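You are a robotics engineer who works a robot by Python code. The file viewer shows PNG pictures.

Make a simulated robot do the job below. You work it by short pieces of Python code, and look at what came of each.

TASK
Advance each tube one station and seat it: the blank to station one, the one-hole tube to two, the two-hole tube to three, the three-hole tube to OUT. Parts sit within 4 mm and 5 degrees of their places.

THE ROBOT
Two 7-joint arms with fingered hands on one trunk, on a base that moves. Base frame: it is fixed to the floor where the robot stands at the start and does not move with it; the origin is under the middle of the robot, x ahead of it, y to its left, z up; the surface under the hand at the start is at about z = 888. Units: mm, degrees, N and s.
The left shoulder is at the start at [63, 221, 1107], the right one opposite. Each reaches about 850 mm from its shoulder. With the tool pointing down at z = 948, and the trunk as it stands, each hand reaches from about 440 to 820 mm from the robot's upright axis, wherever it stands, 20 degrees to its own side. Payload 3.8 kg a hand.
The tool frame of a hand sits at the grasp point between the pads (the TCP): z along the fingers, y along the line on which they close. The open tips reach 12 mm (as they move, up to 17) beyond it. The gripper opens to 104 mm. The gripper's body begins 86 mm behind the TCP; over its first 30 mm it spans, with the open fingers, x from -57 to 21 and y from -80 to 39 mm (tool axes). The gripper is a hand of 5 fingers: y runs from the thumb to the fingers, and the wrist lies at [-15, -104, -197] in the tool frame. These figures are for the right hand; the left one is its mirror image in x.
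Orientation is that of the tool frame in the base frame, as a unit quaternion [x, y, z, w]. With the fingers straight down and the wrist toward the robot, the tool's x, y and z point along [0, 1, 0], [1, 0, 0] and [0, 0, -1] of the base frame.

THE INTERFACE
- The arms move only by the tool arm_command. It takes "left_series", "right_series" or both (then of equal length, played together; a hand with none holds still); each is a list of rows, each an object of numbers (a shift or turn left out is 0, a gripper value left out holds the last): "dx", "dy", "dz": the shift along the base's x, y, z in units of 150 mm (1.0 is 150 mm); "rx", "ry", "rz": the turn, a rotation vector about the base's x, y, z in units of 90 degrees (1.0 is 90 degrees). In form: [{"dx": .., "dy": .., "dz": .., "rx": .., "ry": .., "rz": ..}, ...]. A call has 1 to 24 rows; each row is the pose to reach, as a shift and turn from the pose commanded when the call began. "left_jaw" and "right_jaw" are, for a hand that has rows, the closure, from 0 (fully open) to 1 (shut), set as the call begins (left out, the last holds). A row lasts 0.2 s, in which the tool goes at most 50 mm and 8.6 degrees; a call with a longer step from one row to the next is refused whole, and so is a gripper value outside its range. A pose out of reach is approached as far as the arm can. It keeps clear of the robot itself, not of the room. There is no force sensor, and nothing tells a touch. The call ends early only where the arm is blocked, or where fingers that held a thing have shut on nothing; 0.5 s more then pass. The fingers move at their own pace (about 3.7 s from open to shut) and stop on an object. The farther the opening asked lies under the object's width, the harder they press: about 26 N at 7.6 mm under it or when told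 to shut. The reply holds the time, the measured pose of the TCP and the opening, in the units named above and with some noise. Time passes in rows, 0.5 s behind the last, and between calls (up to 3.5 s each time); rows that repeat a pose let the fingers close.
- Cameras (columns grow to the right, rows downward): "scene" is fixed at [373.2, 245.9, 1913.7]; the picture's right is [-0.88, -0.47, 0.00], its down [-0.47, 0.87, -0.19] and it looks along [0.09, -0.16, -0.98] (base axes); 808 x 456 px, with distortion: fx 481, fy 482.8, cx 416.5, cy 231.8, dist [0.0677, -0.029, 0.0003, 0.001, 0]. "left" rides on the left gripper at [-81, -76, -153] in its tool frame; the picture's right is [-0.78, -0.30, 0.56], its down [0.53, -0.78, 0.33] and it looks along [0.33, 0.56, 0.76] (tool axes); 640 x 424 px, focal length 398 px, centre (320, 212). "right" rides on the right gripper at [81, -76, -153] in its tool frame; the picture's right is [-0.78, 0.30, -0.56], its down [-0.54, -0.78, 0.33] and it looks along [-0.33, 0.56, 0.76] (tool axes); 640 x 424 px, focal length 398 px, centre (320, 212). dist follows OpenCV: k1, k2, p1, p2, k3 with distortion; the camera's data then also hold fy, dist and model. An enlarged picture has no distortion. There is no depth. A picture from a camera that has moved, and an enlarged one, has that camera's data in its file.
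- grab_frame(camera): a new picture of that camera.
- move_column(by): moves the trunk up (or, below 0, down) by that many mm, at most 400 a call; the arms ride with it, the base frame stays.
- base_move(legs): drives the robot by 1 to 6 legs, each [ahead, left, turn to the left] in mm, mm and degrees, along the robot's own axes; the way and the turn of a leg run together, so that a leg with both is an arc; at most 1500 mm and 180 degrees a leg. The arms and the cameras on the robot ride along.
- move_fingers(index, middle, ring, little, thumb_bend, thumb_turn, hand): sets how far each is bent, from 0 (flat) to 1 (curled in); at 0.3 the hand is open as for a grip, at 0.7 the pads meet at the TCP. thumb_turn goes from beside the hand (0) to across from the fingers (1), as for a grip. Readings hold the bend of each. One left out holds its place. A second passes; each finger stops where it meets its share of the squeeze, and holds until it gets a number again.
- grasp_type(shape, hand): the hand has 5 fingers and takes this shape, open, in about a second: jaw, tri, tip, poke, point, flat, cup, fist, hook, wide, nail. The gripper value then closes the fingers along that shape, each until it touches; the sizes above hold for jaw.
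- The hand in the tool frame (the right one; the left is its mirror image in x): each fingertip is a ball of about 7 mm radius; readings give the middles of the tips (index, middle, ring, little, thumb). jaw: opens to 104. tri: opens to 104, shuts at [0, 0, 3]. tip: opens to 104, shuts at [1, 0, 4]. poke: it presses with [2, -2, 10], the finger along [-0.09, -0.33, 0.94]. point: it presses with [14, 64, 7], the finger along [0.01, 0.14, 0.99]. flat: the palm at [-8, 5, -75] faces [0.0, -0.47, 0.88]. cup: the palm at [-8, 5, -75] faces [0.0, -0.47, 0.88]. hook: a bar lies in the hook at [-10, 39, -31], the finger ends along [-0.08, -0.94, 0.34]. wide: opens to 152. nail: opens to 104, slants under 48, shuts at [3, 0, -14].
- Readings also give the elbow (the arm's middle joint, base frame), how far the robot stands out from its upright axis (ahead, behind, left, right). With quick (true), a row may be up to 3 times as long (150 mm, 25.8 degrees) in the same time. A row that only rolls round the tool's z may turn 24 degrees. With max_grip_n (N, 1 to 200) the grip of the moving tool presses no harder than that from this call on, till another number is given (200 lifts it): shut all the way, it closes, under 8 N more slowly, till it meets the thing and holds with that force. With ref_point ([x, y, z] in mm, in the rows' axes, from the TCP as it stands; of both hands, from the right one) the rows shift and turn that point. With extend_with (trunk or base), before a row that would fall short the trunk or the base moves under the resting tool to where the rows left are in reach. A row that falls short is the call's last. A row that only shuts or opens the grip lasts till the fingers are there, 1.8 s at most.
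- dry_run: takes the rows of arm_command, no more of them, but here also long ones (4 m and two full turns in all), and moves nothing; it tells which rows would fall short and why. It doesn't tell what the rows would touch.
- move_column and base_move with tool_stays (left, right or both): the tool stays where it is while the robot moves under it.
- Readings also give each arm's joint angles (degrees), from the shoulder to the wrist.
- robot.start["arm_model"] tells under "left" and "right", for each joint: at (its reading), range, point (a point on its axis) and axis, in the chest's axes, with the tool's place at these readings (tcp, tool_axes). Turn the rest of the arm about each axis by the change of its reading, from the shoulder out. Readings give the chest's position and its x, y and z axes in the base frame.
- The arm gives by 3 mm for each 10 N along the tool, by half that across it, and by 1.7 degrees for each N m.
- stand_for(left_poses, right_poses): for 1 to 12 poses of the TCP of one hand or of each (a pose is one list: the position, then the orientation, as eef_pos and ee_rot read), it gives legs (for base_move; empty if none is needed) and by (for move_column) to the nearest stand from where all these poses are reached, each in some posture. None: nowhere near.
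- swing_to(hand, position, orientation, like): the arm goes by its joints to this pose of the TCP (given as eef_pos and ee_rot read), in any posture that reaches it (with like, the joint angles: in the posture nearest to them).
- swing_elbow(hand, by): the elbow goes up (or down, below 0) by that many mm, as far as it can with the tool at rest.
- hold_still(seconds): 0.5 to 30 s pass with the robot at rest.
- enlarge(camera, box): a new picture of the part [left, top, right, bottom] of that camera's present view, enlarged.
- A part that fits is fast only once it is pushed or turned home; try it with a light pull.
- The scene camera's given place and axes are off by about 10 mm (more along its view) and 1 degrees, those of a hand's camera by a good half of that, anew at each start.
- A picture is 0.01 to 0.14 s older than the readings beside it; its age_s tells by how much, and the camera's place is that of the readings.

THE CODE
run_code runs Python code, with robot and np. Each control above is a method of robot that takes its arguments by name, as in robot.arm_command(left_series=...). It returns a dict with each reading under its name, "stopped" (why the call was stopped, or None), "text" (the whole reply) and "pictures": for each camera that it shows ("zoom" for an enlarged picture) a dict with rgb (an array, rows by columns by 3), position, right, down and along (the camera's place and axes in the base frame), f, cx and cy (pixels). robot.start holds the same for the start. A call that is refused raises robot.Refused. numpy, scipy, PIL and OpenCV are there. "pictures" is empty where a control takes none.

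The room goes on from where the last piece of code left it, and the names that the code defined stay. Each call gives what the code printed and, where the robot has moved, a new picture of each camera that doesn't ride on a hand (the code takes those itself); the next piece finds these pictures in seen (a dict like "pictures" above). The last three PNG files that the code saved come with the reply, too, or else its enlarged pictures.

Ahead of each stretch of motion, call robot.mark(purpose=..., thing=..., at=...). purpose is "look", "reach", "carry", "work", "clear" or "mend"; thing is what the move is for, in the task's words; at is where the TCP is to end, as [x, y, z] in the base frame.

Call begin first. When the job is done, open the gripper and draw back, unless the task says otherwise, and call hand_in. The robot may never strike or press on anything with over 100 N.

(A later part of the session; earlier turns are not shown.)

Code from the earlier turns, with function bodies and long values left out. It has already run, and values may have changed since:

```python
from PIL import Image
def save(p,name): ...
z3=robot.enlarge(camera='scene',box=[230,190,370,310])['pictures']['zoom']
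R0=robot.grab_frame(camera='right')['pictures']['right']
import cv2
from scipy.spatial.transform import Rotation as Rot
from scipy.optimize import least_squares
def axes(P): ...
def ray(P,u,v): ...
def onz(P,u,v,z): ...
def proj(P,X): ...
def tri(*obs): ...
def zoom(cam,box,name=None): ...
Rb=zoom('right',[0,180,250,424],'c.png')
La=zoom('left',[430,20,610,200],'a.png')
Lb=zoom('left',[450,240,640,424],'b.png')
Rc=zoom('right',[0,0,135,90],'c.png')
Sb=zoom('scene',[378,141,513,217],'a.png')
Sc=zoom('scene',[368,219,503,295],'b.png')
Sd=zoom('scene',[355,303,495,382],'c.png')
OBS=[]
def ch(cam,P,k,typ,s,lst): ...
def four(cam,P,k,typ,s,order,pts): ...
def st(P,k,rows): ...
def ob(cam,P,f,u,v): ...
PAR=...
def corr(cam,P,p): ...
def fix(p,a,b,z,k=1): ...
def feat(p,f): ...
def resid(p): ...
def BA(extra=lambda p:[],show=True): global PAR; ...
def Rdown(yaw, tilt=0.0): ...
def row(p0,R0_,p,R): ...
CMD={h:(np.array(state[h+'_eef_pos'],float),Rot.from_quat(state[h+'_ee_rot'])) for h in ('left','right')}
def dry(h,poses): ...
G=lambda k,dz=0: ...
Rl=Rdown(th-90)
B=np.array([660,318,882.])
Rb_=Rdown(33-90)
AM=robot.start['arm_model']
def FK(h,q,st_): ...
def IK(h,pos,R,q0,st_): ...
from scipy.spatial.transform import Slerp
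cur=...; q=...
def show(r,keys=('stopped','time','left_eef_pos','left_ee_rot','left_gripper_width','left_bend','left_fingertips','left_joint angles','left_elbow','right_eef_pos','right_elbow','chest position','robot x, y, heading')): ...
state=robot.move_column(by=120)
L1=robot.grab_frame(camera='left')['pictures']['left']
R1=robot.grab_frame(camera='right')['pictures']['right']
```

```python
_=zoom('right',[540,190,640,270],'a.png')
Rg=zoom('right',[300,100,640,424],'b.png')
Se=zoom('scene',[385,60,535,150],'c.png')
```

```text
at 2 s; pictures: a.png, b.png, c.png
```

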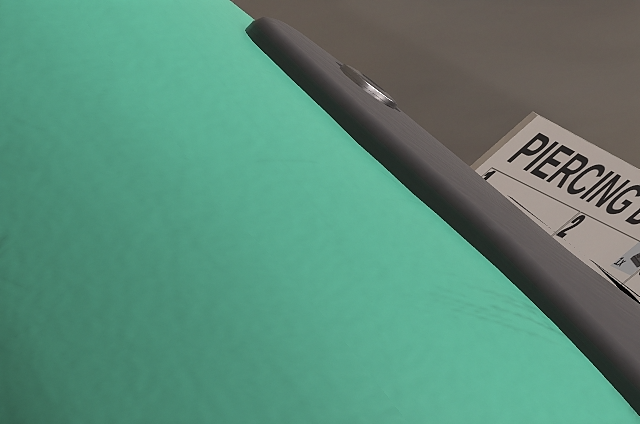

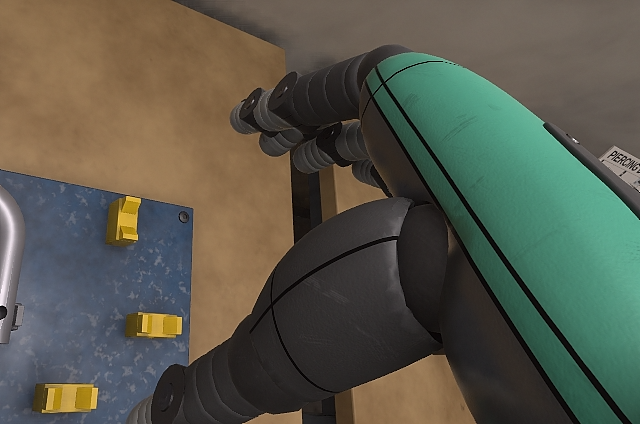

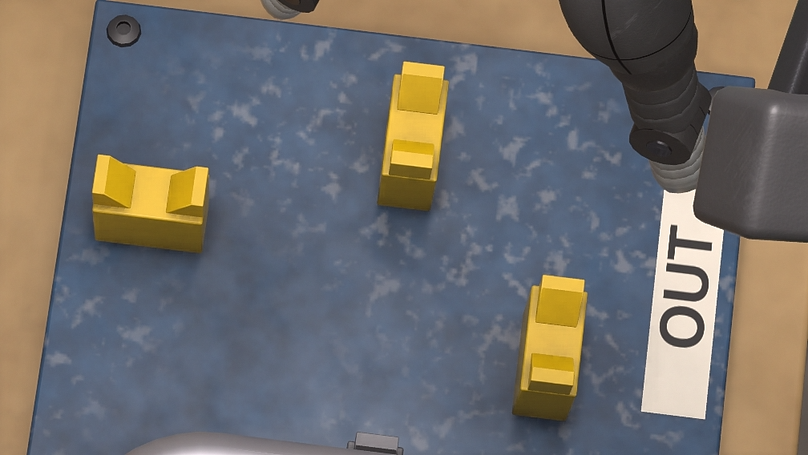

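```python
Rh=zoom('right',[205,235,312,306],'a.png')
Ri=zoom('right',[160,330,302,424],'b.png')
Rj=zoom('right',[0,304,180,424],'c.png')
```

```text
at 2 s; pictures: a.png, b.png, c.png
```

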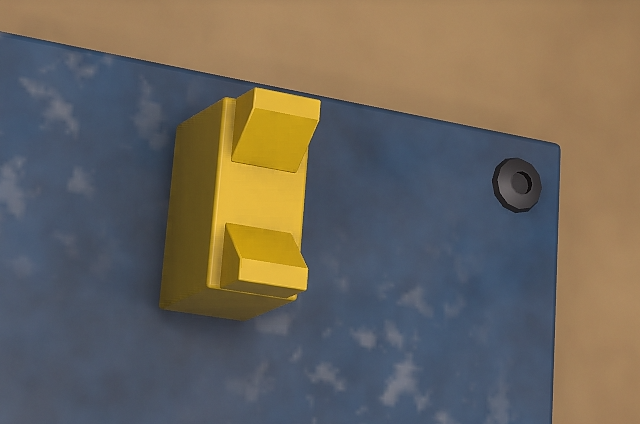

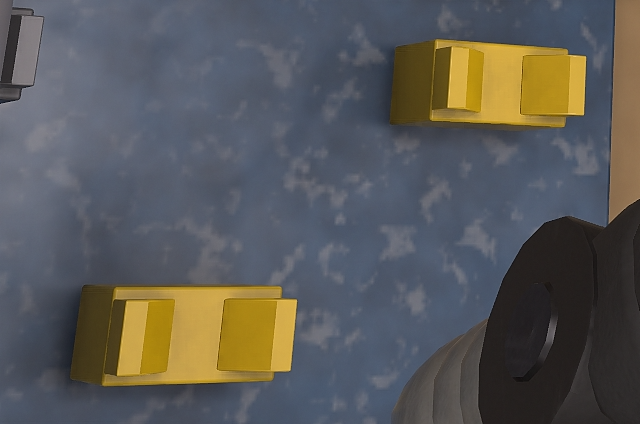

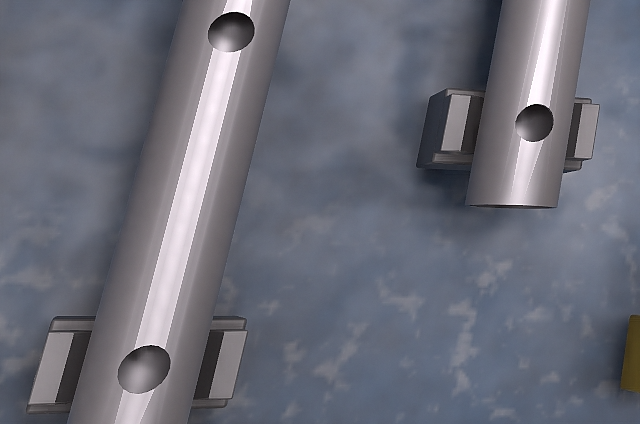

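```python
Lc=zoom('left',[488,280,640,381],'a.png')
Ld=zoom('left',[420,80,640,230],'b.png')
Rk=zoom('right',[0,15,190,141],'c.png')
```

```text
at 2 s; pictures: a.png, b.png, c.png
```

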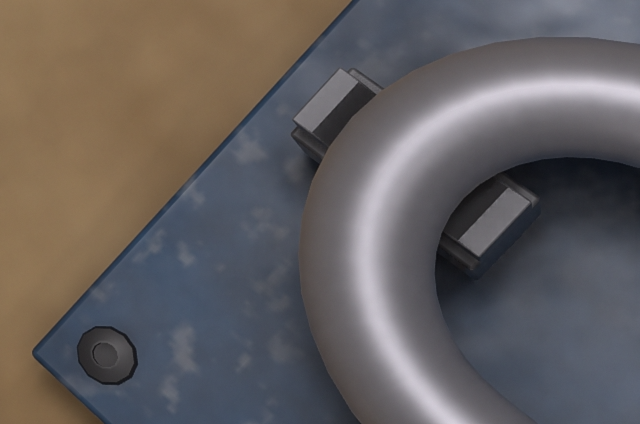

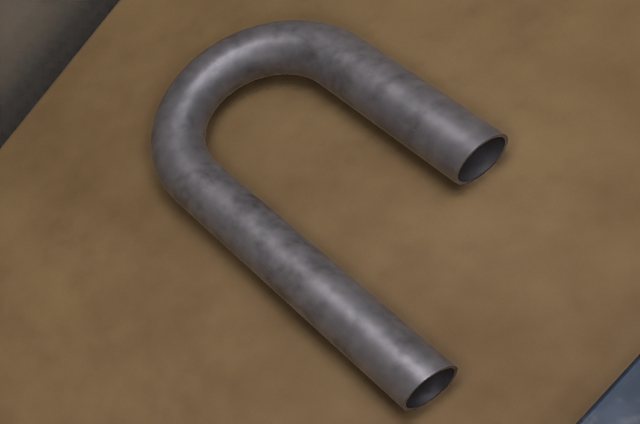

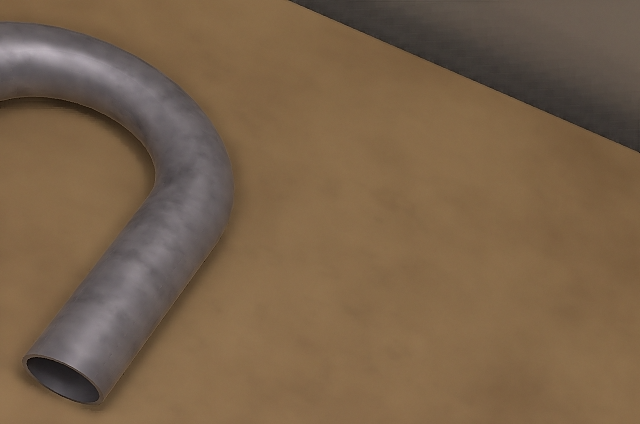

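```python
for P in (R1,Rg,Rh,Ri,Rj,Rk): print(P['position'],np.round(P['along'],4).tolist())
four('scene',Se,4,'S',-1,'o+ o- i+ i-',[(404,62),(445,65),(403,76),(444,79)])
four('scene',Se,4,'S',1,'i+ i- o+ o-',[(392,151),(433,154),(391,164),(432,167)])
four('scene',Se,4,'L',-1,'o+ o- i+ i-',[(543,276),(585,279),(542,289),(584,292)])
four('scene',Se,4,'L',1,'i+ i- o+ o-',[(532,368),(574,371),(531,381),(573,385)])
four('right',Rh,4,'A',1,'o+ o- i+ i- b+ b-',[(255,87),(321,100),(253,107),(319,120),(231,161),(296,173)])
four('right',Rh,4,'A',-1,'i+ i- o+ o- b+ b-',[(240,258),(308,268),(238,280),(307,291),(225,223),(291,234)])
ob('right',Rh,('sc',1,-1),521,183); ob('right',Rh,('pc',1,-1),561,144)
four('right',Ri,4,'S',1,'o+ i+ o- i-',[(451,47),(469,48),(448,107),(466,108)])
four('right',Ri,4,'S',-1,'i+ o+ i- o- b+ b-',[(570,55),(586,56),(568,114),(584,115),(523,55),(520,113)])
four('right',Ri,4,'L',1,'o+ i+ o- i-',[(126,300),(149,300),(117,375),(140,374)])
four('right',Ri,4,'L',-1,'i+ o+ i- o- b+ b-',[(277,299),(297,299),(271,371),(291,371),(224,299),(217,370)])
four('right',Rj,3,'L',1,'o+ i+ o- i-',[(49,332),(75,332),(28,404),(54,403)])
four('right',Rj,3,'L',-1,'i+ o+ i- o-',[(224,331),(248,331),(209,399),(233,398)])
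ob('right',Rj,('f','h1'),231,32);ob('right',Rj,('f','h2'),534,123);ob('right',Rj,('f','h3'),144,369)
ob('right',Rk,('f','bs'),64,380)
four('left',Lc,1,'A',1,'o+ o- i+ i-',[(294,119),(342,67),(311,133),(359,81)])
four('left',Lc,1,'A',-1,'i+ i- o+ o-',[(459,240),(509,186),(479,257),(530,202)])
ob('left',Lc,('sc',1,1),105,354); ob('left',Lc,('pc',1,1),33,352)
ob('left',Ld,('f','bl'),431,388); ob('left',Ld,('f','bs'),482,159)
BA()
print('sign corner',tri((R0,635,226),(R1,619,211)))
```

```text
[ 389.5   -3.1 1450.6] [0.5526, -0.3343, -0.7635]
[ 389.5   -3.1 1450.6] [0.5526, -0.3343, -0.7635]
[ 389.5   -3.1 1450.6] [0.5526, -0.3343, -0.7635]
[ 389.5   -3.1 1450.6] [0.5526, -0.3343, -0.7635]
[ 389.5   -3.1 1450.6] [0.5526, -0.3343, -0.7635]
[ 389.5   -3.1 1450.6] [0.5526, -0.3343, -0.7635]
x0=395.26±3.45, y0=290.16±3.04, th=20.80±0.31, pitch=167.32±0.28, R=44.29±0.08, la=132.75±0.23, sa=63.91±0.13, wo=23.42±0.05, wi=17.92±0.05, wb=7.49±0.08, t=8.66±0.03, zt=941.99±3.83, zb=930.92±3.83, zp=901.25±4.01, pa=-63.61±0.37, pb=-251.28±0.51, ha=146.76±0.50, hb=353.77±0.75, sha=133.04±0.45, shb=340.17±0.67, zs=903.45±3.93, bl_x=556.38±3.45, bl_y=254.04±3.18, bl_z=883.82±3.91, bs_x=638.01±3.42, bs_y=177.25±3.33, bs_z=883.84±3.91, h1_x=456.86±3.48, h1_y=3.28±3.09, h1_z=958.06±4.01, h2_x=469.87±3.63, h2_y=-86.40±3.13, h2_z=958.06±4.01, h3_x=374.33±3.52, h3_y=-28.26±3.08, h3_z=958.07±4.01, scene0=2.45±3.60, scene1=3.18±3.25, scene2=2.76±3.98, scene3=-0.10±0.06, scene4=-0.44±0.12, scene5=-0.04±0.31, left0=1.76±3.01, left1=-4.11±3.20, left2=-6.75±4.08, left3=0.28±0.19, left4=-1.54±0.13, left5=0.43±0.24, right0=-3.81±3.30, right1=-2.15±3.01, right2=-3.39±3.99, right3=-0.08±0.18, right4=0.91±0.11, right5=-0.83±0.24
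rms 0.9521794257544619
right (('c', 4, 'A', 1, 'i', -1), 410, 113) [-0.4   3.08]
right (('c', 4, 'A', -1, 'i', 1), 329, 272) [ 1.17 -3.33]
left (('c', 1, 'A', 1, 'i', 1), 421, 114) [3.42 1.9 ]
left (('c', 1, 'A', -1, 'o', -1), 573, 160) [ 3.56 -0.69]
left (('c', 1, 'A', -1, 'i', 1), 459, 240) [-3.41 -0.36]
sign corner (array([1175.4, -963.1, 1046.4]), [51.4, 51.4])
at 2 s; pictures: none, as the robot has not moved
```

```python
VIEWS={}
def vkey(cam,P):
    if cam=='scene': return None
    k=(cam,)+tuple(np.round(P['position'],1))
    if k not in VIEWS: VIEWS[k]=f'v{len(VIEWS)}_'
    return VIEWS[k]
CAMT={'left':np.array([-81,-76,-153.]),'right':np.array([81,-76,-153.])}
CAMA={'left':np.array([[-.776,-.296,.557],[.535,-.776,.333],[.334,.557,.761]]),'right':np.array([[-.776,.296,-.557],[-.535,-.776,.333],[-.334,.557,.761]])}
def corr(cam,P,p):
    Q=dict(P); A=axes(P); pos=np.array(P['position'],float); v=vkey(cam,P)
    if v and v+'0' in p:
        tcp=pos-A.T@(CAMA[cam]@CAMT[cam]); D=Rot.from_rotvec(np.radians([p[f'{v}{i}'] for i in (3,4,5)])).as_matrix()
        pos=tcp+D@(pos-tcp)+[p[f'{v}{i}'] for i in range(3)]; A=A@D.T
    dR=Rot.from_rotvec(np.radians([p[f'{cam}{i}'] for i in (3,4,5)])).as_matrix()
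    Q['position']=pos+A.T@np.array([p[f'{cam}{i}'] for i in range(3)])
    Q['right'],Q['down'],Q['along']=dR.T@A; return Q
def BA(extra=lambda p:[],show=True):
    global PAR
    vs=sorted({vkey(o[0],o[1]) for o in OBS}-{None})
    for v in vs:
        for i in range(6): PAR.setdefault(f'{v}{i}',0.)
    keys=list(PAR)
    def fun(x):
        p=dict(zip(keys,x)); r=list(resid(p).ravel()/1.2)
        for c,sp,sr in (('scene',8,.7),('left',4,.4),('right',4,.4)):
            r+= [p[f'{c}{i}']/(sp*(1.5 if i==2 else 1)) for i in range(3)]+[p[f'{c}{i}']/sr for i in (3,4,5)]
        for v in vs: r+=[p[f'{v}{i}']/.5 for i in range(3)]+[p[f'{v}{i}']/.12 for i in (3,4,5)]
        r+=[(p['bl_z']-p['bs_z'])/.2,(p['h1_z']-p['h2_z'])/.3,(p['h1_z']-p['h3_z'])/.3]
        return np.array(r+list(extra(p)))
    s=least_squares(fun,np.array([PAR[k] for k in keys],float),loss='soft_l1',f_scale=2.,max_nfev=25)
    PAR=dict(zip(keys,s.x)); sd=np.sqrt(np.diag(np.linalg.pinv(s.jac.T@s.jac)))
    if show:
        print(', '.join(f'{k}={v:.2f}±{e:.2f}' for k,v,e in zip(keys,s.x,sd) if k[0]!='v'))
        for v in vs: print(v,np.array([PAR[f'{v}{i}'] for i in range(6)]))
        r=resid(PAR); print('rms',np.sqrt((r**2).mean()))
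        for o,e in zip(OBS,r):
            if np.linalg.norm(e)>4: print(o[0],o[2:],e)
BA()
CMD={h:(np.array(state[h+'_eef_pos'],float),Rdown(0)) for h in ('left','right')}
p=PAR; th=p['th']; Rl=Rdown(th-90)
def campose(h,pos,R):
    A=CAMA[h]@R.as_matrix().T
    return dict(position=np.array(pos)+R.apply(CAMT[h]),right=A[0],down=A[1],along=A[2],f=397.8,cx=320,cy=212)
for yaw in (0,-20,-35):
    print(yaw,proj(campose('right',[400,-400,1280],Rdown(yaw)),[[1175,-963,1046],[1250,-1160,900]]))
for pos in (fix(p,-38,44,1050,3),fix(p,-38,44,1030,3)):
    C=campose('left',pos,Rl); print(pos,[(k,t,proj(C,feat(p,('c',k,t,1,'i',1)))[0].round()) for k in (3,4) for t in 'ALS'])
r=robot.dry_run(left_series=[row(*CMD['left'],pp,Rl) for pp in (fix(p,-38,44,1050,3),fix(p,-38,44,945,3),fix(p,-38,44,1000,4),fix(p,-38,44,945,4),fix(p,-38,44,1020,4))],
                right_series=[row(*CMD['right'],[400,-400,1280],Rdown(-30))]*5); print(r['text'])
```

```text
x0=395.75±3.26, y0=289.82±3.04, th=20.73±0.30, pitch=169.21±0.98, R=44.75±0.26, la=134.32±0.79, sa=64.70±0.39, wo=23.69±0.14, wi=18.14±0.11, wb=7.59±0.11, t=8.76±0.06, zt=932.11±4.76, zb=920.71±4.81, zp=890.27±5.22, pa=-64.57±0.57, pb=-254.15±1.52, ha=148.46±1.03, hb=357.52±2.18, sha=134.65±0.93, shb=343.90±2.08, zs=892.31±5.13, bl_x=557.35±3.49, bl_y=252.72±3.19, bl_z=877.61±4.92, bs_x=639.59±3.63, bs_y=175.10±3.29, bs_z=877.63±4.92, h1_x=457.80±3.35, h1_y=-0.32±3.08, h1_z=948.54±4.86, h2_x=470.81±3.52, h2_y=-91.12±3.28, h2_z=948.54±4.86, h3_x=374.10±3.33, h3_y=-32.18±3.12, h3_z=948.55±4.86, scene0=0.88±3.57, scene1=1.98±3.02, scene2=2.01±4.49, scene3=-0.12±0.07, scene4=-0.32±0.14, scene5=0.01±0.30, left0=-0.53±3.10, left1=-0.66±3.00, left2=-1.65±3.86, left3=0.45±0.25, left4=-0.88±0.29, left5=0.15±0.26, right0=-0.30±3.03, right1=0.22±3.03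, right2=1.48±3.86, right3=-0.24±0.20, right4=0.56±0.16, right5=-0.67±0.25
v0_ [-0.15  0.41 -0.14 -0.02  0.06 -0.02]
v1_ [-0.15 -0.35  0.12 -0.06 -0.01 -0.02]
v2_ [ 0.15 -0.42  0.13 -0.05 -0.05  0.03]
v3_ [ 0.16  0.35 -0.1   0.1  -0.04  0.01]
rms 0.902094338580084
left (('c', 1, 'A', 1, 'i', 1), 421, 114) [3.61 2.04]
0 [[536.81 136.39]
 [528.39 181.84]]
-20 [[463.13  22.33]
 [461.97  69.14]]
-35 [[393.23 -61.63]
 [398.95 -10.8 ]]
[ 464.44    1.02 1050.  ] [(3, 'A', array([292., 334.])), (3, 'L', array([555., 283.])), (3, 'S', array([395., 225.])), (4, 'A', array([251., 184.])), (4, 'L', array([427., 105.])), (4, 'S', array([328.,  92.]))]
[ 464.44    1.02 1030.  ] [(3, 'A', array([276., 332.])), (3, 'L', array([551., 276.])), (3, 'S', array([384., 217.])), (4, 'A', array([238., 176.])), (4, 'L', array([418.,  91.])), (4, 'S', array([317.,  81.]))]
every row is in reach
left fingertips at the last pose, as now bent (base frame): [[540.0, -213.0, 1018.0], [556.0, -208.0, 1017.0], [572.0, -203.0, 1021.0], [585.0, -194.0, 1040.0], [504.0, -101.0, 1019.0]]
right fingertips at the last pose, as now bent (base frame): [[452.0, -423.0, 1279.0], [445.0, -438.0, 1278.0], [436.0, -453.0, 1282.0], [427.0, -465.0, 1301.0], [348.0, -370.0, 1280.0]]
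at 2 s; pictures: scene
```

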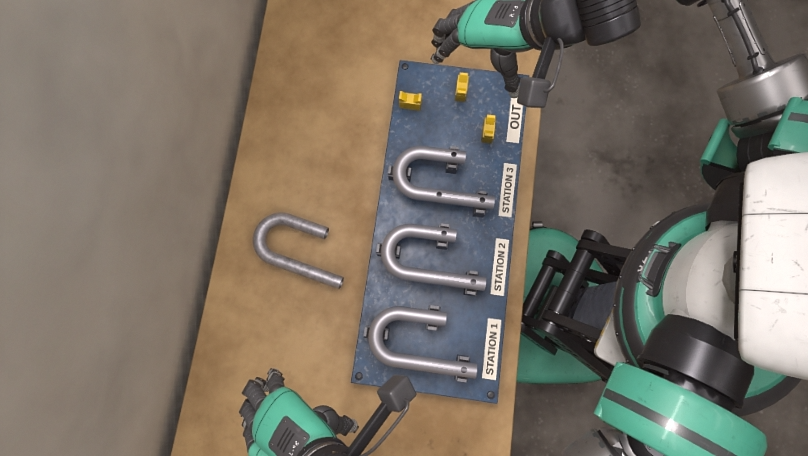

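```python
def ease(n):
    t=np.arange(1,n+1)/n; return 0.35*t+0.65*(1-np.cos(np.pi*t))/2
def line(h,pos,R,n):
    p0,R0_=CMD[h]; sl=Slerp([0,1],Rot.concatenate([R0_,R]))
    return [(p0*(1-s)+np.array(pos,float)*s,sl(min(s,1.))) for s in ease(n)]
def play(left=None,right=None,**kw):
    global state
    a={}
    for h,ps in (('left',left),('right',right)):
        if ps: a[h+'_series']=[row(*CMD[h],pp,R) for pp,R in ps]
    state=robot.arm_command(**a,**kw)
    for h,ps in (('left',left),('right',right)):
        if ps: CMD[h]=(np.array(ps[-1][0],float),ps[-1][1])
    show(state); print('cmd',CMD['left'][0],'rot err',np.degrees((Rot.from_quat(state['left_ee_rot'])*CMD['left'][1].inv()).as_rotvec()))
    return state
def grab(cam,name=None):
    P=robot.grab_frame(camera=cam)['pictures'][cam]
    if name: save(P,name)
    return P
robot.mark(purpose='reach',thing='three-hole tube',at=[464.,1.,938.])
play(left=line('left',fix(p,-38,p['R'],1030,3),Rl,16),right=line('right',[440,-400,1290],Rdown(0),16),left_jaw=0.45)
L2=grab('left','a.png'); R2=grab('right','b.png')
```

```text
stopped None
time 5.7
left_eef_pos [464.1, 2.8, 1031.0]
left_ee_rot [0.984, 0.18, -0.002, 0.002]
left_gripper_width 56.4
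left_bend [0.48, 0.48, 0.48, 0.49, 0.48, 1.0]
left_fingertips [[-6.2, 35.0, 4.4], [10.8, 36.5, 4.2], [27.4, 36.1, 0.3], [42.4, 35.5, -9.9], [-0.3, -36.0, 3.1]]
left_joint angles [56.9, 28.3, -47.3, 103.9, 69.3, -80.6, -11.5]
left_elbow [254.8, 342.1, 1091.9]
right_eef_pos [438.8, -399.6, 1290.3]
right_elbow [109.1, -503.2, 1267.2]
chest position [-13.1, -0.3, 1237.5]
robot x, y, heading [-2.6, -4.1, 0.1]
cmd [ 464.18    1.72 1030.  ] rot err [-0.27  0.18 -0.  ]
at 6 s; pictures: scene, a.png, b.png
```

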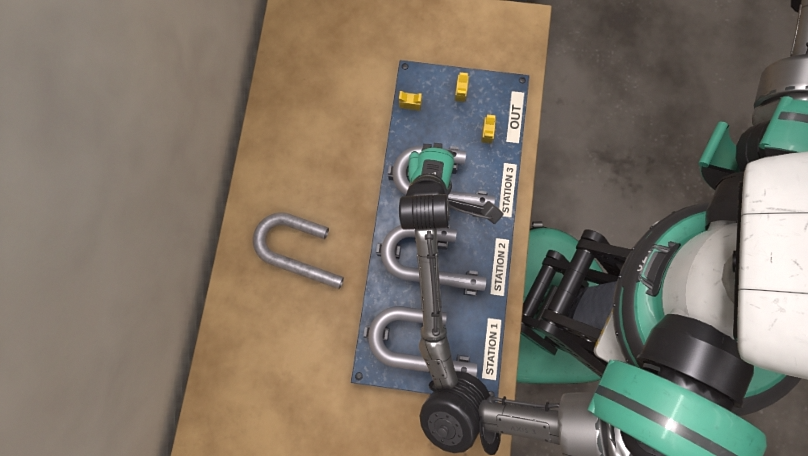

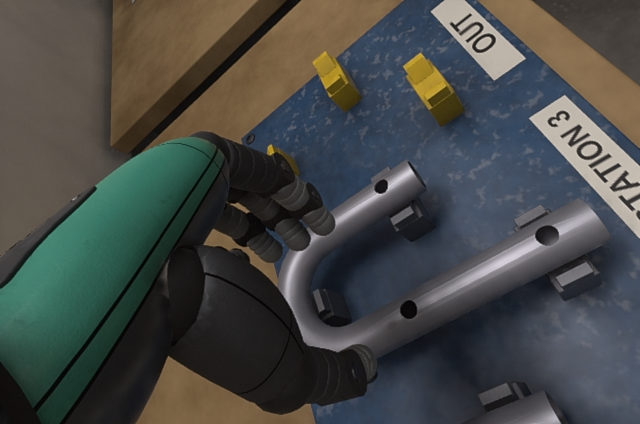

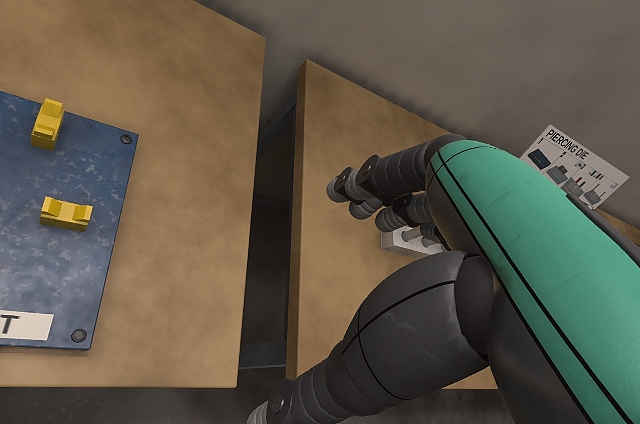

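```python
Le=zoom('left',[305,35,470,144],'a.png')
Lf=zoom('left',[470,195,635,304],'b.png')
Lg=zoom('left',[280,155,520,325],'c.png')
```

```text
at 6 s; pictures: a.png, b.png, c.png
```

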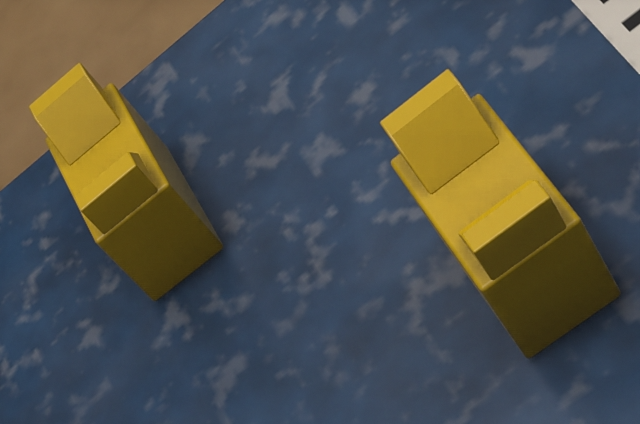

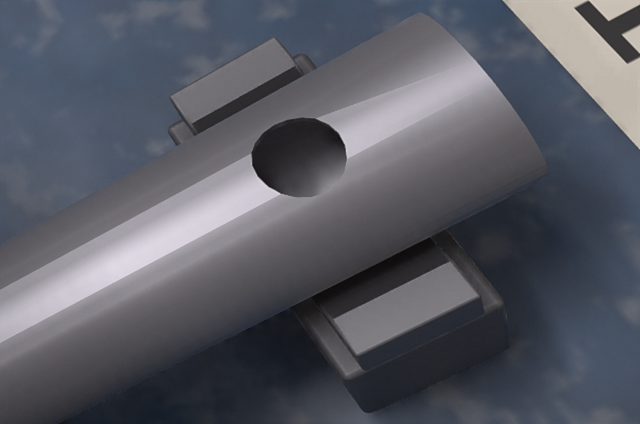

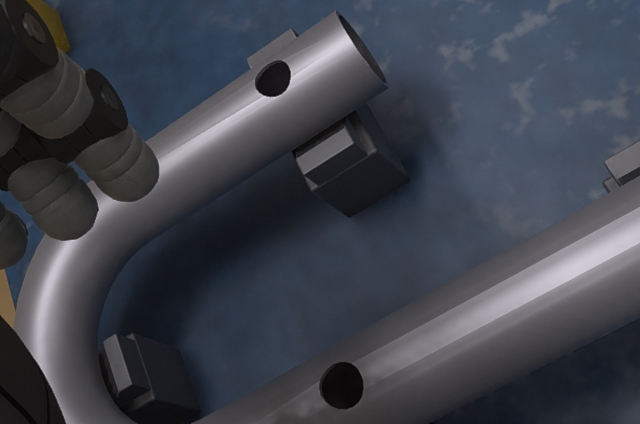

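```python
Rl_=zoom('right',[20,85,145,168],'a.png')
Rm=zoom('right',[15,180,122,251],'b.png')
Sf=zoom('scene',[385,55,535,150],'c.png')
```

```text
at 6 s; pictures: a.png, b.png, c.png
```

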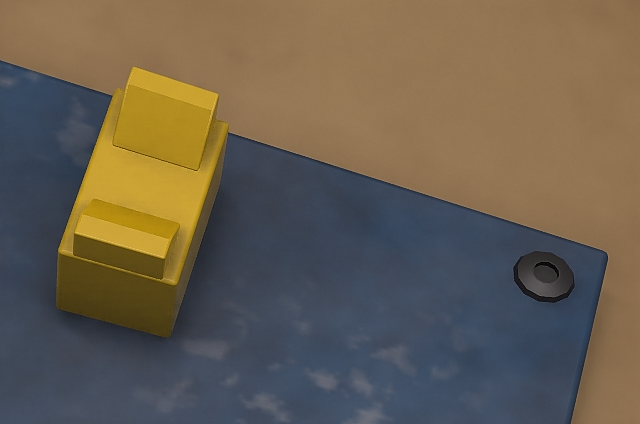

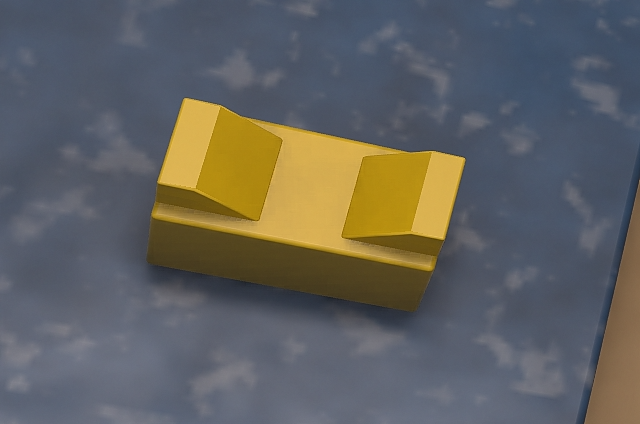

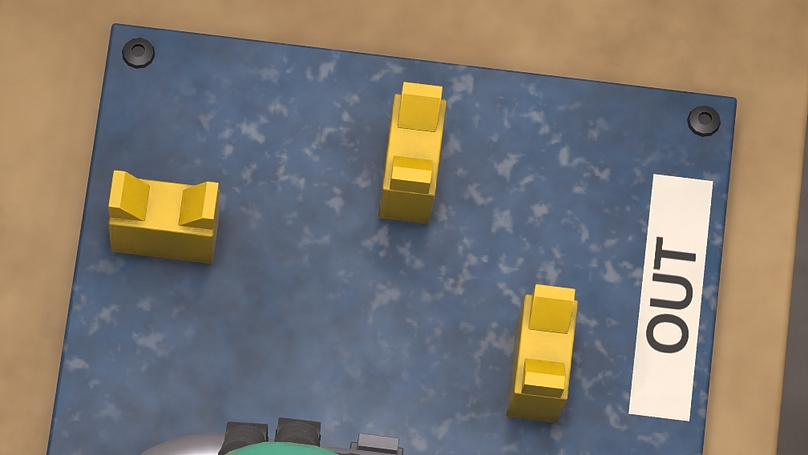

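```python
four('left',Le,4,'S',-1,'o+ o- i+ i- b+ b-',[(29,107),(79,63),(37,118),(87,74),(70,164),(119,122)])
four('left',Le,4,'S',1,'o+ o-',[(82,209),(140,164)])
four('left',Le,4,'L',-1,'o+ o- i+ i- b+ b-',[(380,122),(449,69),(391,135),(460,82),(431,194),(499,143)])
four('left',Le,4,'L',1,'i+ i- o+ o-',[(459,235),(536,179),(473,252),(550,197)])
four('left',Lf,3,'L',-1,'o+ o- i+ i-',[(170,96),(276,37),(189,124),(296,65)])
four('left',Lf,3,'L',1,'i+ i- o+ o-',[(332,320),(452,261),(356,357),(481,296)])
ob('left',Lf,('f','h3'),299,157); ob('left',Lg,('f','h2'),273,78); ob('left',Lg,('f','h1'),342,385)
four('left',Lg,3,'S',1,'i+ i- o+ o-',[(296,158),(344,126),(305,174),(354,143)])
four('right',Rl_,4,'A',1,'o+ o- i+ i- b+ b-',[(133,67),(219,94),(128,85),(214,111),(113,145),(198,170)])
four('right',Rl_,4,'A',-1,'i+ i- o+ o-',[(80,215),(170,240),(73,233),(164,259)])
ob('right',Rl_,('sc',1,-1),545,271); ob('right',Rl_,('pc',1,-1),608,252)
four('right',Rm,4,'S',1,'o+ i+ o- i- b+ b-',[(184,98),(221,104),(158,184),(196,190),(282,139),(259,220)])
four('right',Rm,4,'S',-1,'i+ o+ i- o- b+ b-',[(431,152),(465,157),(411,233),(445,239),(362,157),(342,237)])
ob('scene',Sf,('sc',-1,-1),705,118); ob('scene',Sf,('pc',-1,-1),737,97); ob('right',R2,('sc',-1,-1),78.5,335.5)
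BA(); p=PAR
from PIL import ImageDraw
def pose(st_=None,h='left'):
    st_=st_ or state; return np.array(st_[h+'_eef_pos'],float),Rot.from_quat(st_[h+'_ee_rot'])
def tips(st_=None):
    st_=st_ or state; a,R=pose(st_); return a+R.apply(np.array(st_['left_fingertips']))
Q=corr('left',Lg,p); im=Image.fromarray(Lg['rgb']); d=ImageDraw.Draw(im)
for X in tips():
    u,v=proj(Q,X)[0]; rr=7*Q['f']/((X-Q['position'])@Q['along']); d.ellipse([u-rr,v-rr,u+rr,v+rr],outline='red')
im.save('a.png')
```

```text
x0=396.14±0.98, y0=291.55±1.03, th=20.94±0.15, pitch=169.84±0.40, R=44.94±0.11, la=134.76±0.34, sa=64.92±0.18, wo=23.79±0.06, wi=18.14±0.06, wb=7.40±0.09, t=8.80±0.03, zt=929.67±3.63, zb=918.60±3.65, zp=888.36±3.77, pa=-64.92±0.26, pb=-254.80±0.66, ha=148.97±0.46, hb=358.73±0.88, sha=134.93±0.42, shb=344.55±0.84, zs=891.31±3.75, bl_x=558.40±1.28, bl_y=254.85±1.37, bl_z=875.33±3.77, bs_x=641.24±1.42, bs_y=177.23±1.48, bs_z=875.35±3.77, h1_x=459.42±1.19, h1_y=0.48±1.12, h1_z=946.14±3.67, h2_x=472.88±1.32, h2_y=-90.56±1.23, h2_z=946.17±3.67, h3_x=375.57±1.10, h3_y=-31.70±1.05, h3_z=946.13±3.67, scene0=0.06±2.10, scene1=2.69±1.60, scene2=0.64±3.55, scene3=-0.13±0.07, scene4=-0.37±0.11, scene5=-0.19±0.14, left0=-2.12±2.07, left1=0.33±1.55, left2=-0.39±2.81, left3=0.35±0.15, left4=-0.88±0.15, left5=0.00±0.15, right0=-0.82±2.13, right1=-0.76±1.64, right2=2.41±2.78, right3=-0.11±0.13, right4=0.47±0.11, right5=-0.83±0.14
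v0_ [-0.04  0.33 -0.38 -0.02  0.02 -0.03]
v1_ [-0.2  -0.37  0.06 -0.06  0.01  0.  ]
v2_ [ 0.19 -0.46  0.24 -0.06 -0.1   0.02]
v3_ [ 0.16  0.39 -0.06  0.11 -0.04  0.05]
v4_ [ 0.03 -0.03  0.02 -0.02  0.01 -0.05]
v5_ [-0.13  0.12  0.1   0.02  0.08  0.04]
rms 0.9885313300131666
left (('c', 1, 'A', 1, 'i', 1), 421, 114) [3.88 2.19]
left (('c', 4, 'S', 1, 'o', -1), 140, 164) [-3.96  0.7 ]
right (('c', 4, 'S', -1, 'b', 1), 362, 157) [ 4.1  -0.35]
at 6 s; pictures: a.png
```

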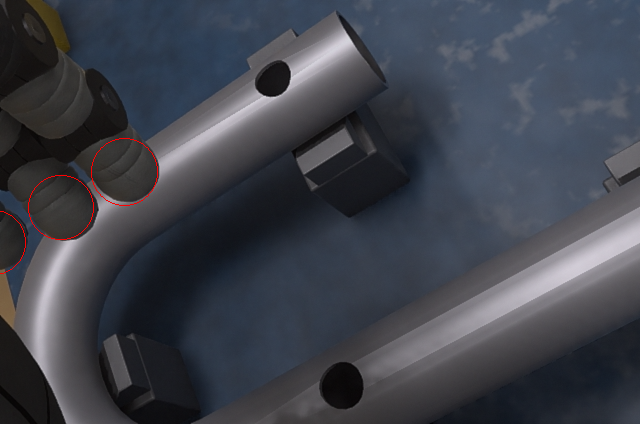

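```python
from scipy.ndimage import map_coordinates, gaussian_filter
TB=dict(r=14.25,Ll=160.,Ls=90.,R=45.)
def cl(tb,step=4.):
    C=[];T=[];R_=tb['R']
    for a in np.linspace(-tb['Ll']+2,0,40,endpoint=False): C.append([a,R_,0]);T.append([1,0,0])
    for f in np.linspace(np.pi/2,-np.pi/2,36,endpoint=False): C.append([R_*np.cos(f),R_*np.sin(f),0]);T.append([np.sin(f),-np.cos(f),0])
    for a in np.linspace(0,-tb['Ls']+2,22): C.append([a,-R_,0]);T.append([-1,0,0])
    return np.array(C,float),np.array(T,float)
def sil(Q,pos,R,tb):
    C,T=cl(tb); C=pos+R.apply(C); T=R.apply(T); r=tb['r']
    w=Q['position']-C; w-=T*(w*T).sum(1)[:,None]; dd=np.linalg.norm(w,axis=1)[:,None]; w/=dd
    X=[];N=[]
    for s in (1,-1):
        n=r/dd*w+s*np.sqrt(np.clip(1-(r/dd)**2,0,1))*np.cross(T,w); X.append(C+r*n);N.append(n)
    f=np.linspace(0,2*np.pi,24,endpoint=False); 
    for L,b in ((tb['Ll'],tb['R']),(tb['Ls'],-tb['R'])):
        n=R.apply(np.stack([0*f,np.cos(f),np.sin(f)],1)); X.append(pos+R.apply([-L,b,0])+r*n); N.append(n)
    return np.vstack(X),np.vstack(N)
def overlay(cam,P,tubes,name,tb=None,extra=None):
    Q=corr(cam,P,PAR); im=Image.fromarray(P['rgb']); d=ImageDraw.Draw(im)
    for (pos,R),col in zip(tubes,['red','lime','cyan','yellow']*2):
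        for u,v in proj(Q,sil(Q,pos,R,tb or TB)[0]): d.ellipse([u-1,v-1,u+.6,v+.6],fill=col)
    if extra is not None:
        for u,v in extra: d.point([u,v],fill='white')
    im.save(name)
def edges(Q,pos,R,tb,rng,mask=None):
    X,N=sil(Q,pos,R,tb); uv=proj(Q,X); n=proj(Q,X+N*.5)-uv; ns=len(X)-48
    ok=np.ones(len(X),bool)
    for j in (0,1):
        i0=ns+24*j; e=uv[i0:i0+24]; t=np.roll(e,-1,0)-np.roll(e,1,0); n[i0:i0+24]=np.stack([t[:,1],-t[:,0]],1)
        v=Q['position']-X[i0:i0+24]; v/=np.linalg.norm(v,axis=1)[:,None]; fr=(v*N[i0:i0+24]).sum(1)
        ok[i0:i0+24]=(fr<-.25) if (v@R.apply([-1,0,0])).mean()>0 else (fr>.25)
    for j in (0,1):
        i0=j*ns//2; t=np.gradient(uv[i0:i0+ns//2],axis=0); n[i0:i0+ns//2]=np.stack([t[:,1],-t[:,0]],1)
    n/=np.linalg.norm(n,axis=1)[:,None]+1e-9; H,W=Q['rgb'].shape[:2]
    if 'sm' not in Q:
        g=np.log(Q['rgb'].astype(float)+15); Q['sm']=[gaussian_filter(c,1.) for c in (g.mean(2)*.5,(g[...,0]-g[...,2])*1.5)]
    s=np.arange(-rng,rng+.01,.5); pts=uv[:,None]+n[:,None]*s[None,:,None]
    gr=np.sqrt(sum(np.gradient(map_coordinates(c,[pts[...,1]-.5,pts[...,0]-.5],order=1,mode='nearest'),axis=1)**2 for c in Q['sm']))
    i=gr.argmax(1); e=pts[np.arange(len(X)),i]
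    ok&=(gr.max(1)>.018)&(i>0)&(i<len(s)-1)&(e[:,0]>3)&(e[:,0]<W-3)&(e[:,1]>3)&(e[:,1]<H-3)
    if mask is not None: ok&=mask(Q,X,e)
    return e,n,ok
def fit_tube(views,pos,R,free=(0,1,2,3,4,5),shape=False,rngs=(10,6,4,3),prior=None,mask=None):
    Qs=[corr(c,P,PAR) for c,P in views]; tb=dict(TB); free=list(free); x=np.zeros(len(free)+(3 if shape else 0))
    def un(x):
        v=np.zeros(6); v[free]=x[:len(free)]; t=dict(TB)
        if shape: t['r']+=x[-3];t['Ll']+=x[-2];t['Ls']+=x[-1]
        return pos+R.apply(v[:3]),R*Rot.from_rotvec(np.radians(v[3:])),t
    for rg in rngs:
        E=[edges(Q,*un(x),rg,mask) for Q in Qs]
        def f(x):
            a=un(x); return np.concatenate([((proj(Q,sil(Q,*a)[0])-e)*n).sum(1)[ok] for Q,(e,n,ok) in zip(Qs,E)]+[x*.05])
        s=least_squares(f,x,loss='cauchy',f_scale=1.); x=s.x
    print('fit n',[int(e[2].sum()) for e in E],'med',np.median(abs(s.fun)).round(2),'d',x)
    return un(x)
ZC=932.6
def seat(k): return fix(PAR,0,0,ZC,k),Rot.from_euler('z',PAR['th'],degrees=True)
T3=fit_tube([('scene',Sb),('right',Rb),('right',Rj),('left',Lf),('left',Lg)],*seat(3),shape=True); print(T3[2])
TB.update(T3[2])
T2=fit_tube([('scene',Sc)],*seat(2),free=(0,1,5)); T1=fit_tube([('scene',Sd),('left',Lb),('left',Lc)],*seat(1),free=(0,1,2,5))
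R_=Rot.from_euler('z',33,degrees=True); b0=np.array([p['bl_x'],p['bl_y'],p['bl_z']])
dv=np.array([p['bs_x']-p['bl_x'],p['bs_y']-p['bl_y']]); yb=np.degrees(np.arctan2(dv[1],dv[0])-np.arctan2(-90,70)); print('blank yaw',yb,np.linalg.norm(dv))
R_=Rot.from_euler('z',yb,degrees=True)
T0=fit_tube([('scene',z3),('left',La),('left',Ld),('right',Rk),('right',Rc)],b0-R_.apply([-160,45,0]),R_); print(T0[0],T0[1].as_euler('xyz',degrees=True))
overlay('left',L2,[T3[:2]],'a.png'); overlay('scene',Sb,[T3[:2]],'b.png'); overlay('scene',z3,[T0[:2]],'c.png')
```

```text
fit n [199, 190, 85, 37, 122] med 0.06 d [ 0.01 -0.06 -0.23  0.06 -0.   -0.03 -0.32 -0.18 -0.52]
{'r': np.float64(13.932818321759536), 'Ll': np.float64(159.81606604502832), 'Ls': np.float64(89.48304261798168), 'R': 45.0}
fit n [194] med 0.02 d [-0.03  0.15 -0.03]
fit n [191, 69, 57] med 0.49 d [-0.15  0.22  0.11 -0.03]
blank yaw 8.985846150447367 113.52666675462206
fit n [216, 214, 215, 109, 70] med 0.43 d [ 0.41  0.41 -1.62 -0.05  0.27 -0.07]
[723.81 235.87 873.71] [-0.05  0.27  8.92]
at 6 s; pictures: a.png, b.png, c.png
```

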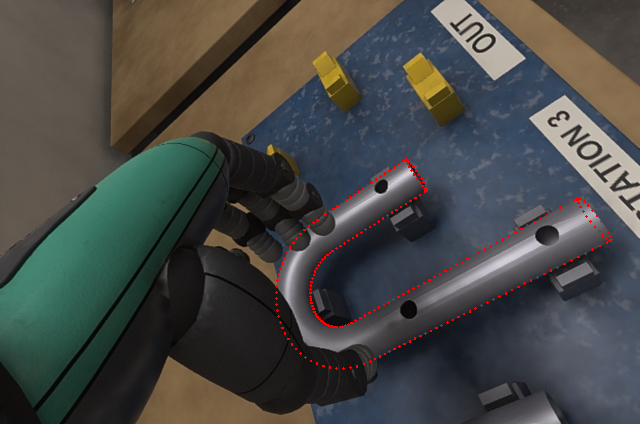

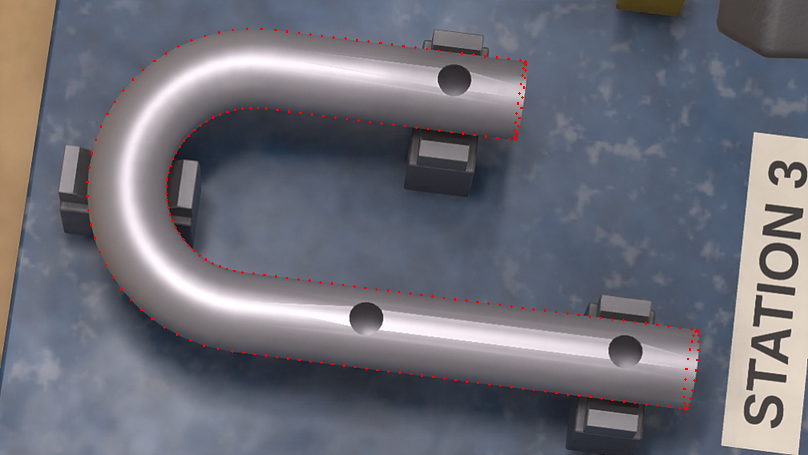

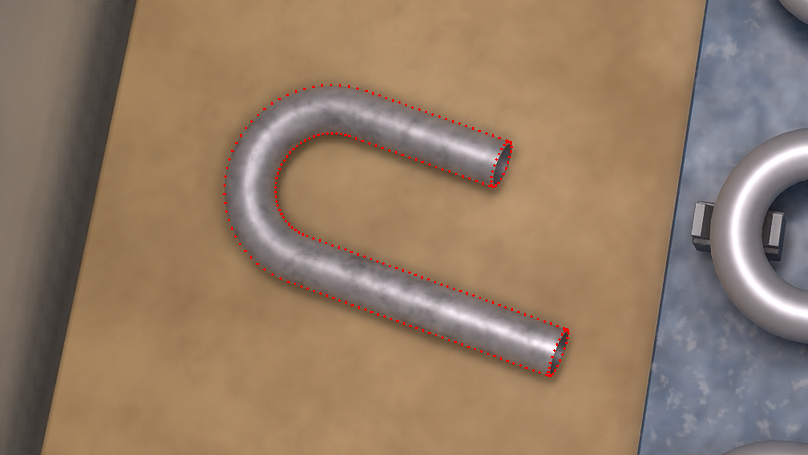

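```python
TB.update(r=14.,Ll=160.,Ls=90.); ZC=932.4; th=p['th']; Rl=Rdown(th-90); AG=-35.
robot.mark(purpose='reach',thing='three-hole tube',at=[float(x) for x in fix(p,AG,0,930,3)])
state=robot.grasp_type(shape='wide',hand='left'); show(state,('stopped','left_gripper_width','left_bend','left_fingertips'))
play(left=line('left',fix(p,AG,0,975,3),Rl,5),left_jaw=0.10)
L3=grab('left','a.png')
def tofix(X,k):
    X=np.atleast_2d(X); return seat(k)[1].inv().apply(X-seat(k)[0])
print(tofix(tips(),3))
_=zoom('scene',[360,120,520,230],'b.png')
```

```text
stopped None
left_gripper_width 150.4
left_bend [0.15, 0.17, 0.17, 0.07, 0.0, 1.0]
left_fingertips [[-5.9, 82.2, -14.5], [11.4, 82.2, -11.8], [27.9, 78.3, -13.5], [44.5, 73.8, -32.0], [0.3, -83.5, -14.5]]
stopped None
time 8.1
left_eef_pos [487.0, -38.0, 977.5]
left_ee_rot [0.984, 0.18, 0.0, -0.001]
left_gripper_width 140.5
left_bend [0.22, 0.2, 0.19, 0.1, 0.0, 1.0]
left_fingertips [[-5.3, 73.1, -6.7], [11.3, 76.3, -7.1], [27.6, 76.4, -11.5], [43.8, 70.4, -29.6], [0.3, -76.1, -8.9]]
left_joint angles [55.6, 21.4, -52.4, 94.1, 63.4, -74.4, -14.6]
left_elbow [260.1, 308.6, 1075.7]
right_eef_pos [439.1, -399.5, 1290.6]
right_elbow [112.4, -501.7, 1266.6]
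chest position [-13.0, -0.2, 1237.5]
robot x, y, heading [-2.6, -4.1, 0.1]
cmd [484.85 -38.21 975.  ] rot err [ 0.11  0.02 -0.21]
[[-38.48 -73.67  51.65]
 [-21.89 -76.93  52.05]
 [ -5.59 -77.09  56.46]
 [ 10.62 -71.19  74.58]
 [-32.34  75.51  54.15]]
at 8 s; pictures: scene, a.png, b.png
```

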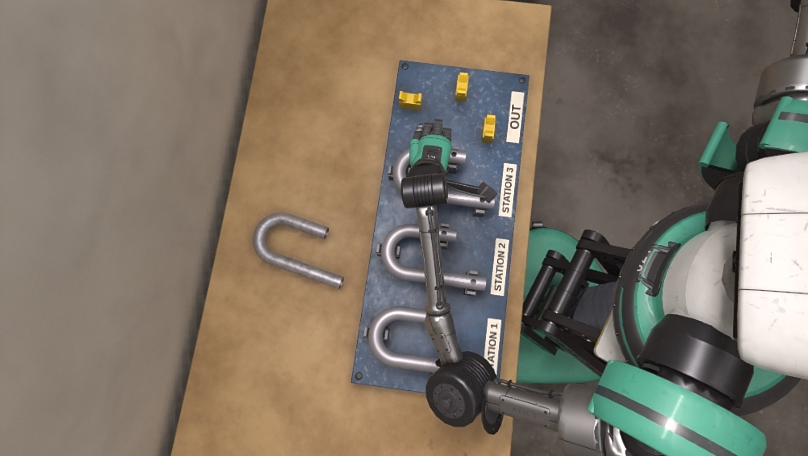

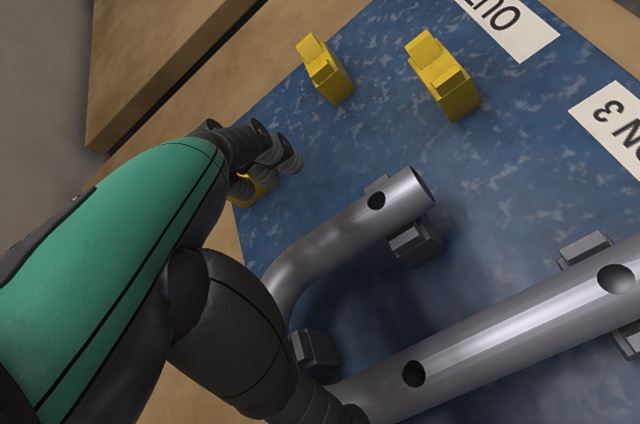

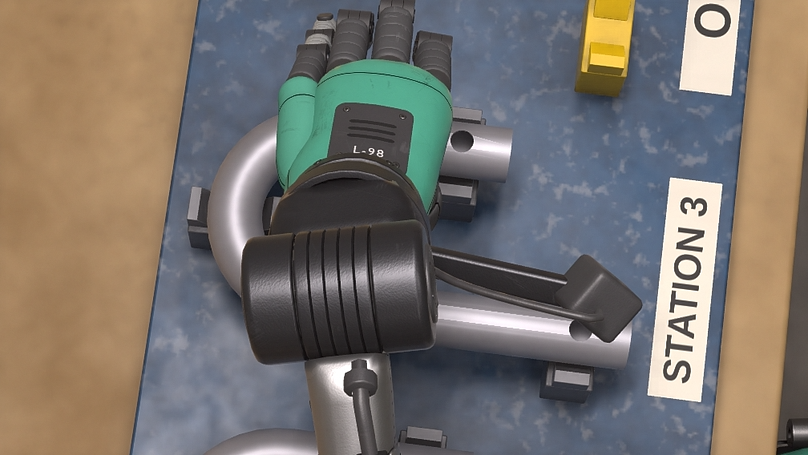

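```python
def rebase(w=1.0):
    a,R=pose(); CMD['left']=(CMD['left'][0]*(1-w)+a*w,CMD['left'][1])
rebase(0.85)
play(left=line('left',fix(p,AG,0,928,3),Rl,4)); print(tofix(tips(),3))
if state['stopped'] is None and np.abs(np.array(state['left_eef_pos'])-CMD['left'][0]).max()<3:
    play(left=[CMD['left']]*3,left_jaw=0.30); print(tofix(tips(),3))
L4=grab('left'); g_state=state
overlay('left',L4,[seat(3)],'a.png'); _=zoom('left',[200,100,360,206],'b.png')
```

```text
stopped None
time 9.3
left_eef_pos [483.8, -36.5, 926.2]
left_ee_rot [0.983, 0.181, 0.0, -0.001]
left_gripper_width 136.7
left_bend [0.21, 0.21, 0.19, 0.1, 0.0, 1.0]
left_fingertips [[-5.9, 74.9, -7.4], [11.1, 76.4, -6.2], [27.6, 76.4, -11.5], [43.8, 70.4, -29.6], [0.1, -76.5, -8.4]]
left_joint angles [51.1, 21.9, -54.2, 92.3, 61.1, -69.2, -17.3]
left_elbow [244.4, 307.9, 1059.4]
right_eef_pos [439.1, -399.5, 1290.6]
right_elbow [112.4, -501.7, 1266.6]
chest position [-13.0, -0.2, 1237.5]
robot x, y, heading [-2.6, -4.1, 0.1]
cmd [484.85 -38.21 928.  ] rot err [ 0.11  0.02 -0.07]
[[-41.36 -72.93   1.05]
 [-24.37 -74.45  -0.15]
 [ -7.87 -74.49   5.16]
 [  8.33 -68.54  23.28]
 [-35.17  78.46   2.35]]
stopped None
time 11.0
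left_eef_pos [484.6, -37.6, 929.6]
left_ee_rot [0.984, 0.179, 0.002, 0.002]
left_gripper_width 109.5
left_bend [0.26, 0.28, 0.27, 0.32, 0.38, 0.97]
left_fingertips [[-6.3, 65.0, 0.0], [11.0, 62.8, 2.5], [27.8, 64.2, -2.1], [42.9, 53.8, -17.9], [-1.0, -64.2, -0.2]]
left_joint angles [51.3, 21.8, -54.0, 92.3, 61.3, -69.2, -17.5]
left_elbow [245.9, 308.4, 1060.4]
right_eef_pos [439.1, -399.7, 1290.5]
right_elbow [112.4, -501.7, 1266.6]
chest position [-13.1, -0.4, 1237.5]
robot x, y, heading [-2.6, -4.1, 0.1]
cmd [484.85 -38.21 928.  ] rot err [-0.18 -0.27 -0.32]
[[-41.67 -64.3   -2.52]
 [-24.35 -62.21  -4.97]
 [ -7.58 -63.68  -0.31]
 [  7.53 -53.3   15.49]
 [-35.65  64.86  -2.9 ]]
at 11 s; pictures: scene, a.png, b.png
```

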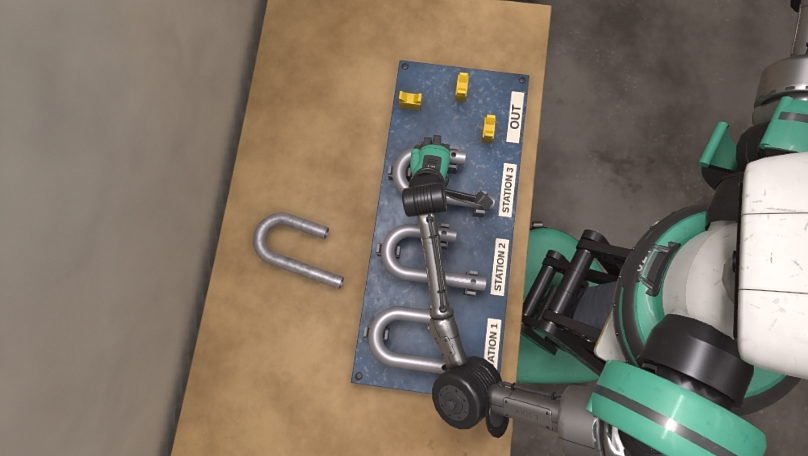

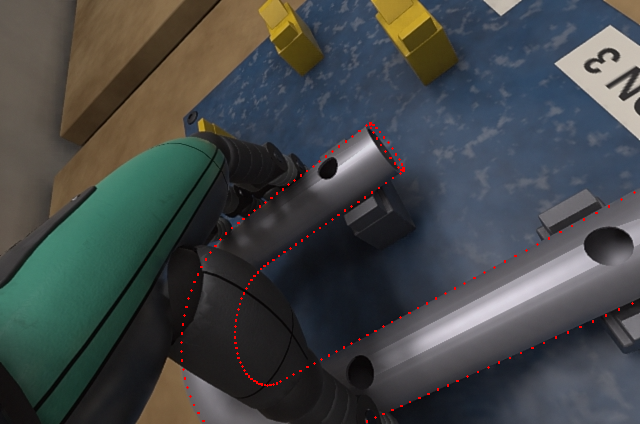

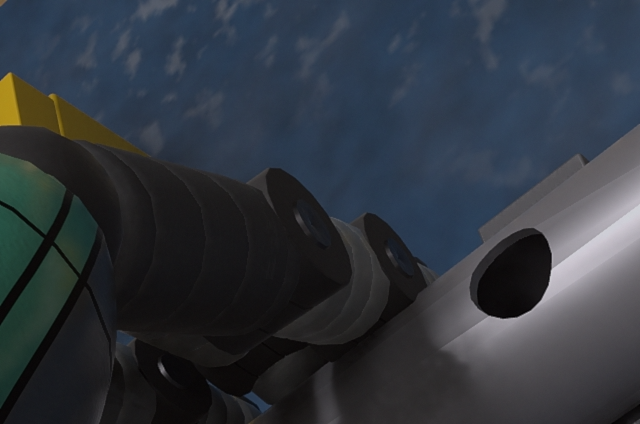

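```python
def inhand(T,st_):
    a,R=pose(st_); return R.inv().apply(T[0]-a),R.inv()*T[1]
def world(H,a,R): return a+R.apply(H[0]),R*H[1]
HP=np.array([(0,255),(95,180),(190,125),(260,125),(305,150),(310,185),(240,225),(275,275),(315,345),(385,410),(385,424),(0,424)],np.float32)
def hmask(Q,X,e):
    if Q['position'][2]>1800 or Q['position'][1]<-300: return np.ones(len(X),bool)
    u=(e[:,0]-Q['cx'])/Q['f']*397.8+320; v=(e[:,1]-Q['cy'])/Q['f']*397.8+212
    return np.array([cv2.pointPolygonTest(HP,(float(a),float(b)),False)<0 for a,b in zip(u,v)])
Tg=fit_tube([('left',L4)],*seat(3),mask=hmask); H0=inhand(Tg,state); print(H0[0])
robot.mark(purpose='carry',thing='three-hole tube',at=[float(x) for x in fix(p,AG,0,929,4)])
c0=CMD['left'][0]
play(left=[(c0+[0,0,dz],Rl) for dz in (0,2,8,17,26)],left_jaw=0.36)
L5=grab('left'); Tn=fit_tube([('left',L5)],*world(H0,*pose()),mask=hmask,rngs=(16,10,6,3)); overlay('left',L5,[Tn[:2]],'a.png')
print(tofix(Tn[0],3),(seat(3)[1].inv()*Tn[1]).as_euler('xyz',degrees=True))
```

```text
fit n [84] med 0.04 d [ 2.19  0.4   0.2  -0.35 -0.3   0.49]
[37.21  0.06 -2.88]
stopped None
time 12.5
left_eef_pos [482.5, -37.6, 952.2]
left_ee_rot [0.983, 0.182, 0.001, 0.0]
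left_gripper_width 107.4
left_bend [0.27, 0.28, 0.27, 0.34, 0.35, 0.97]
left_fingertips [[-6.3, 65.0, 0.0], [11.0, 62.8, 2.5], [26.8, 64.1, -0.4], [42.8, 54.6, -17.0], [-1.0, -64.2, -0.2]]
left_joint angles [53.0, 21.9, -53.1, 94.1, 62.0, -72.1, -15.5]
left_elbow [251.7, 306.2, 1069.1]
right_eef_pos [439.3, -400.4, 1292.0]
right_elbow [112.4, -501.7, 1266.6]
chest position [-12.6, -0.3, 1237.5]
robot x, y, heading [-2.6, -4.1, 0.1]
cmd [484.85 -38.21 954.  ] rot err [ 0.02 -0.11  0.04]
fit n [93] med 0.03 d [-0.13 -0.19 -0.65 -0.12  0.11 -0.09]
[[ 0.1   1.18 22.1 ]] [-0.23 -0.12  0.76]
at 12 s; pictures: scene, a.png
```

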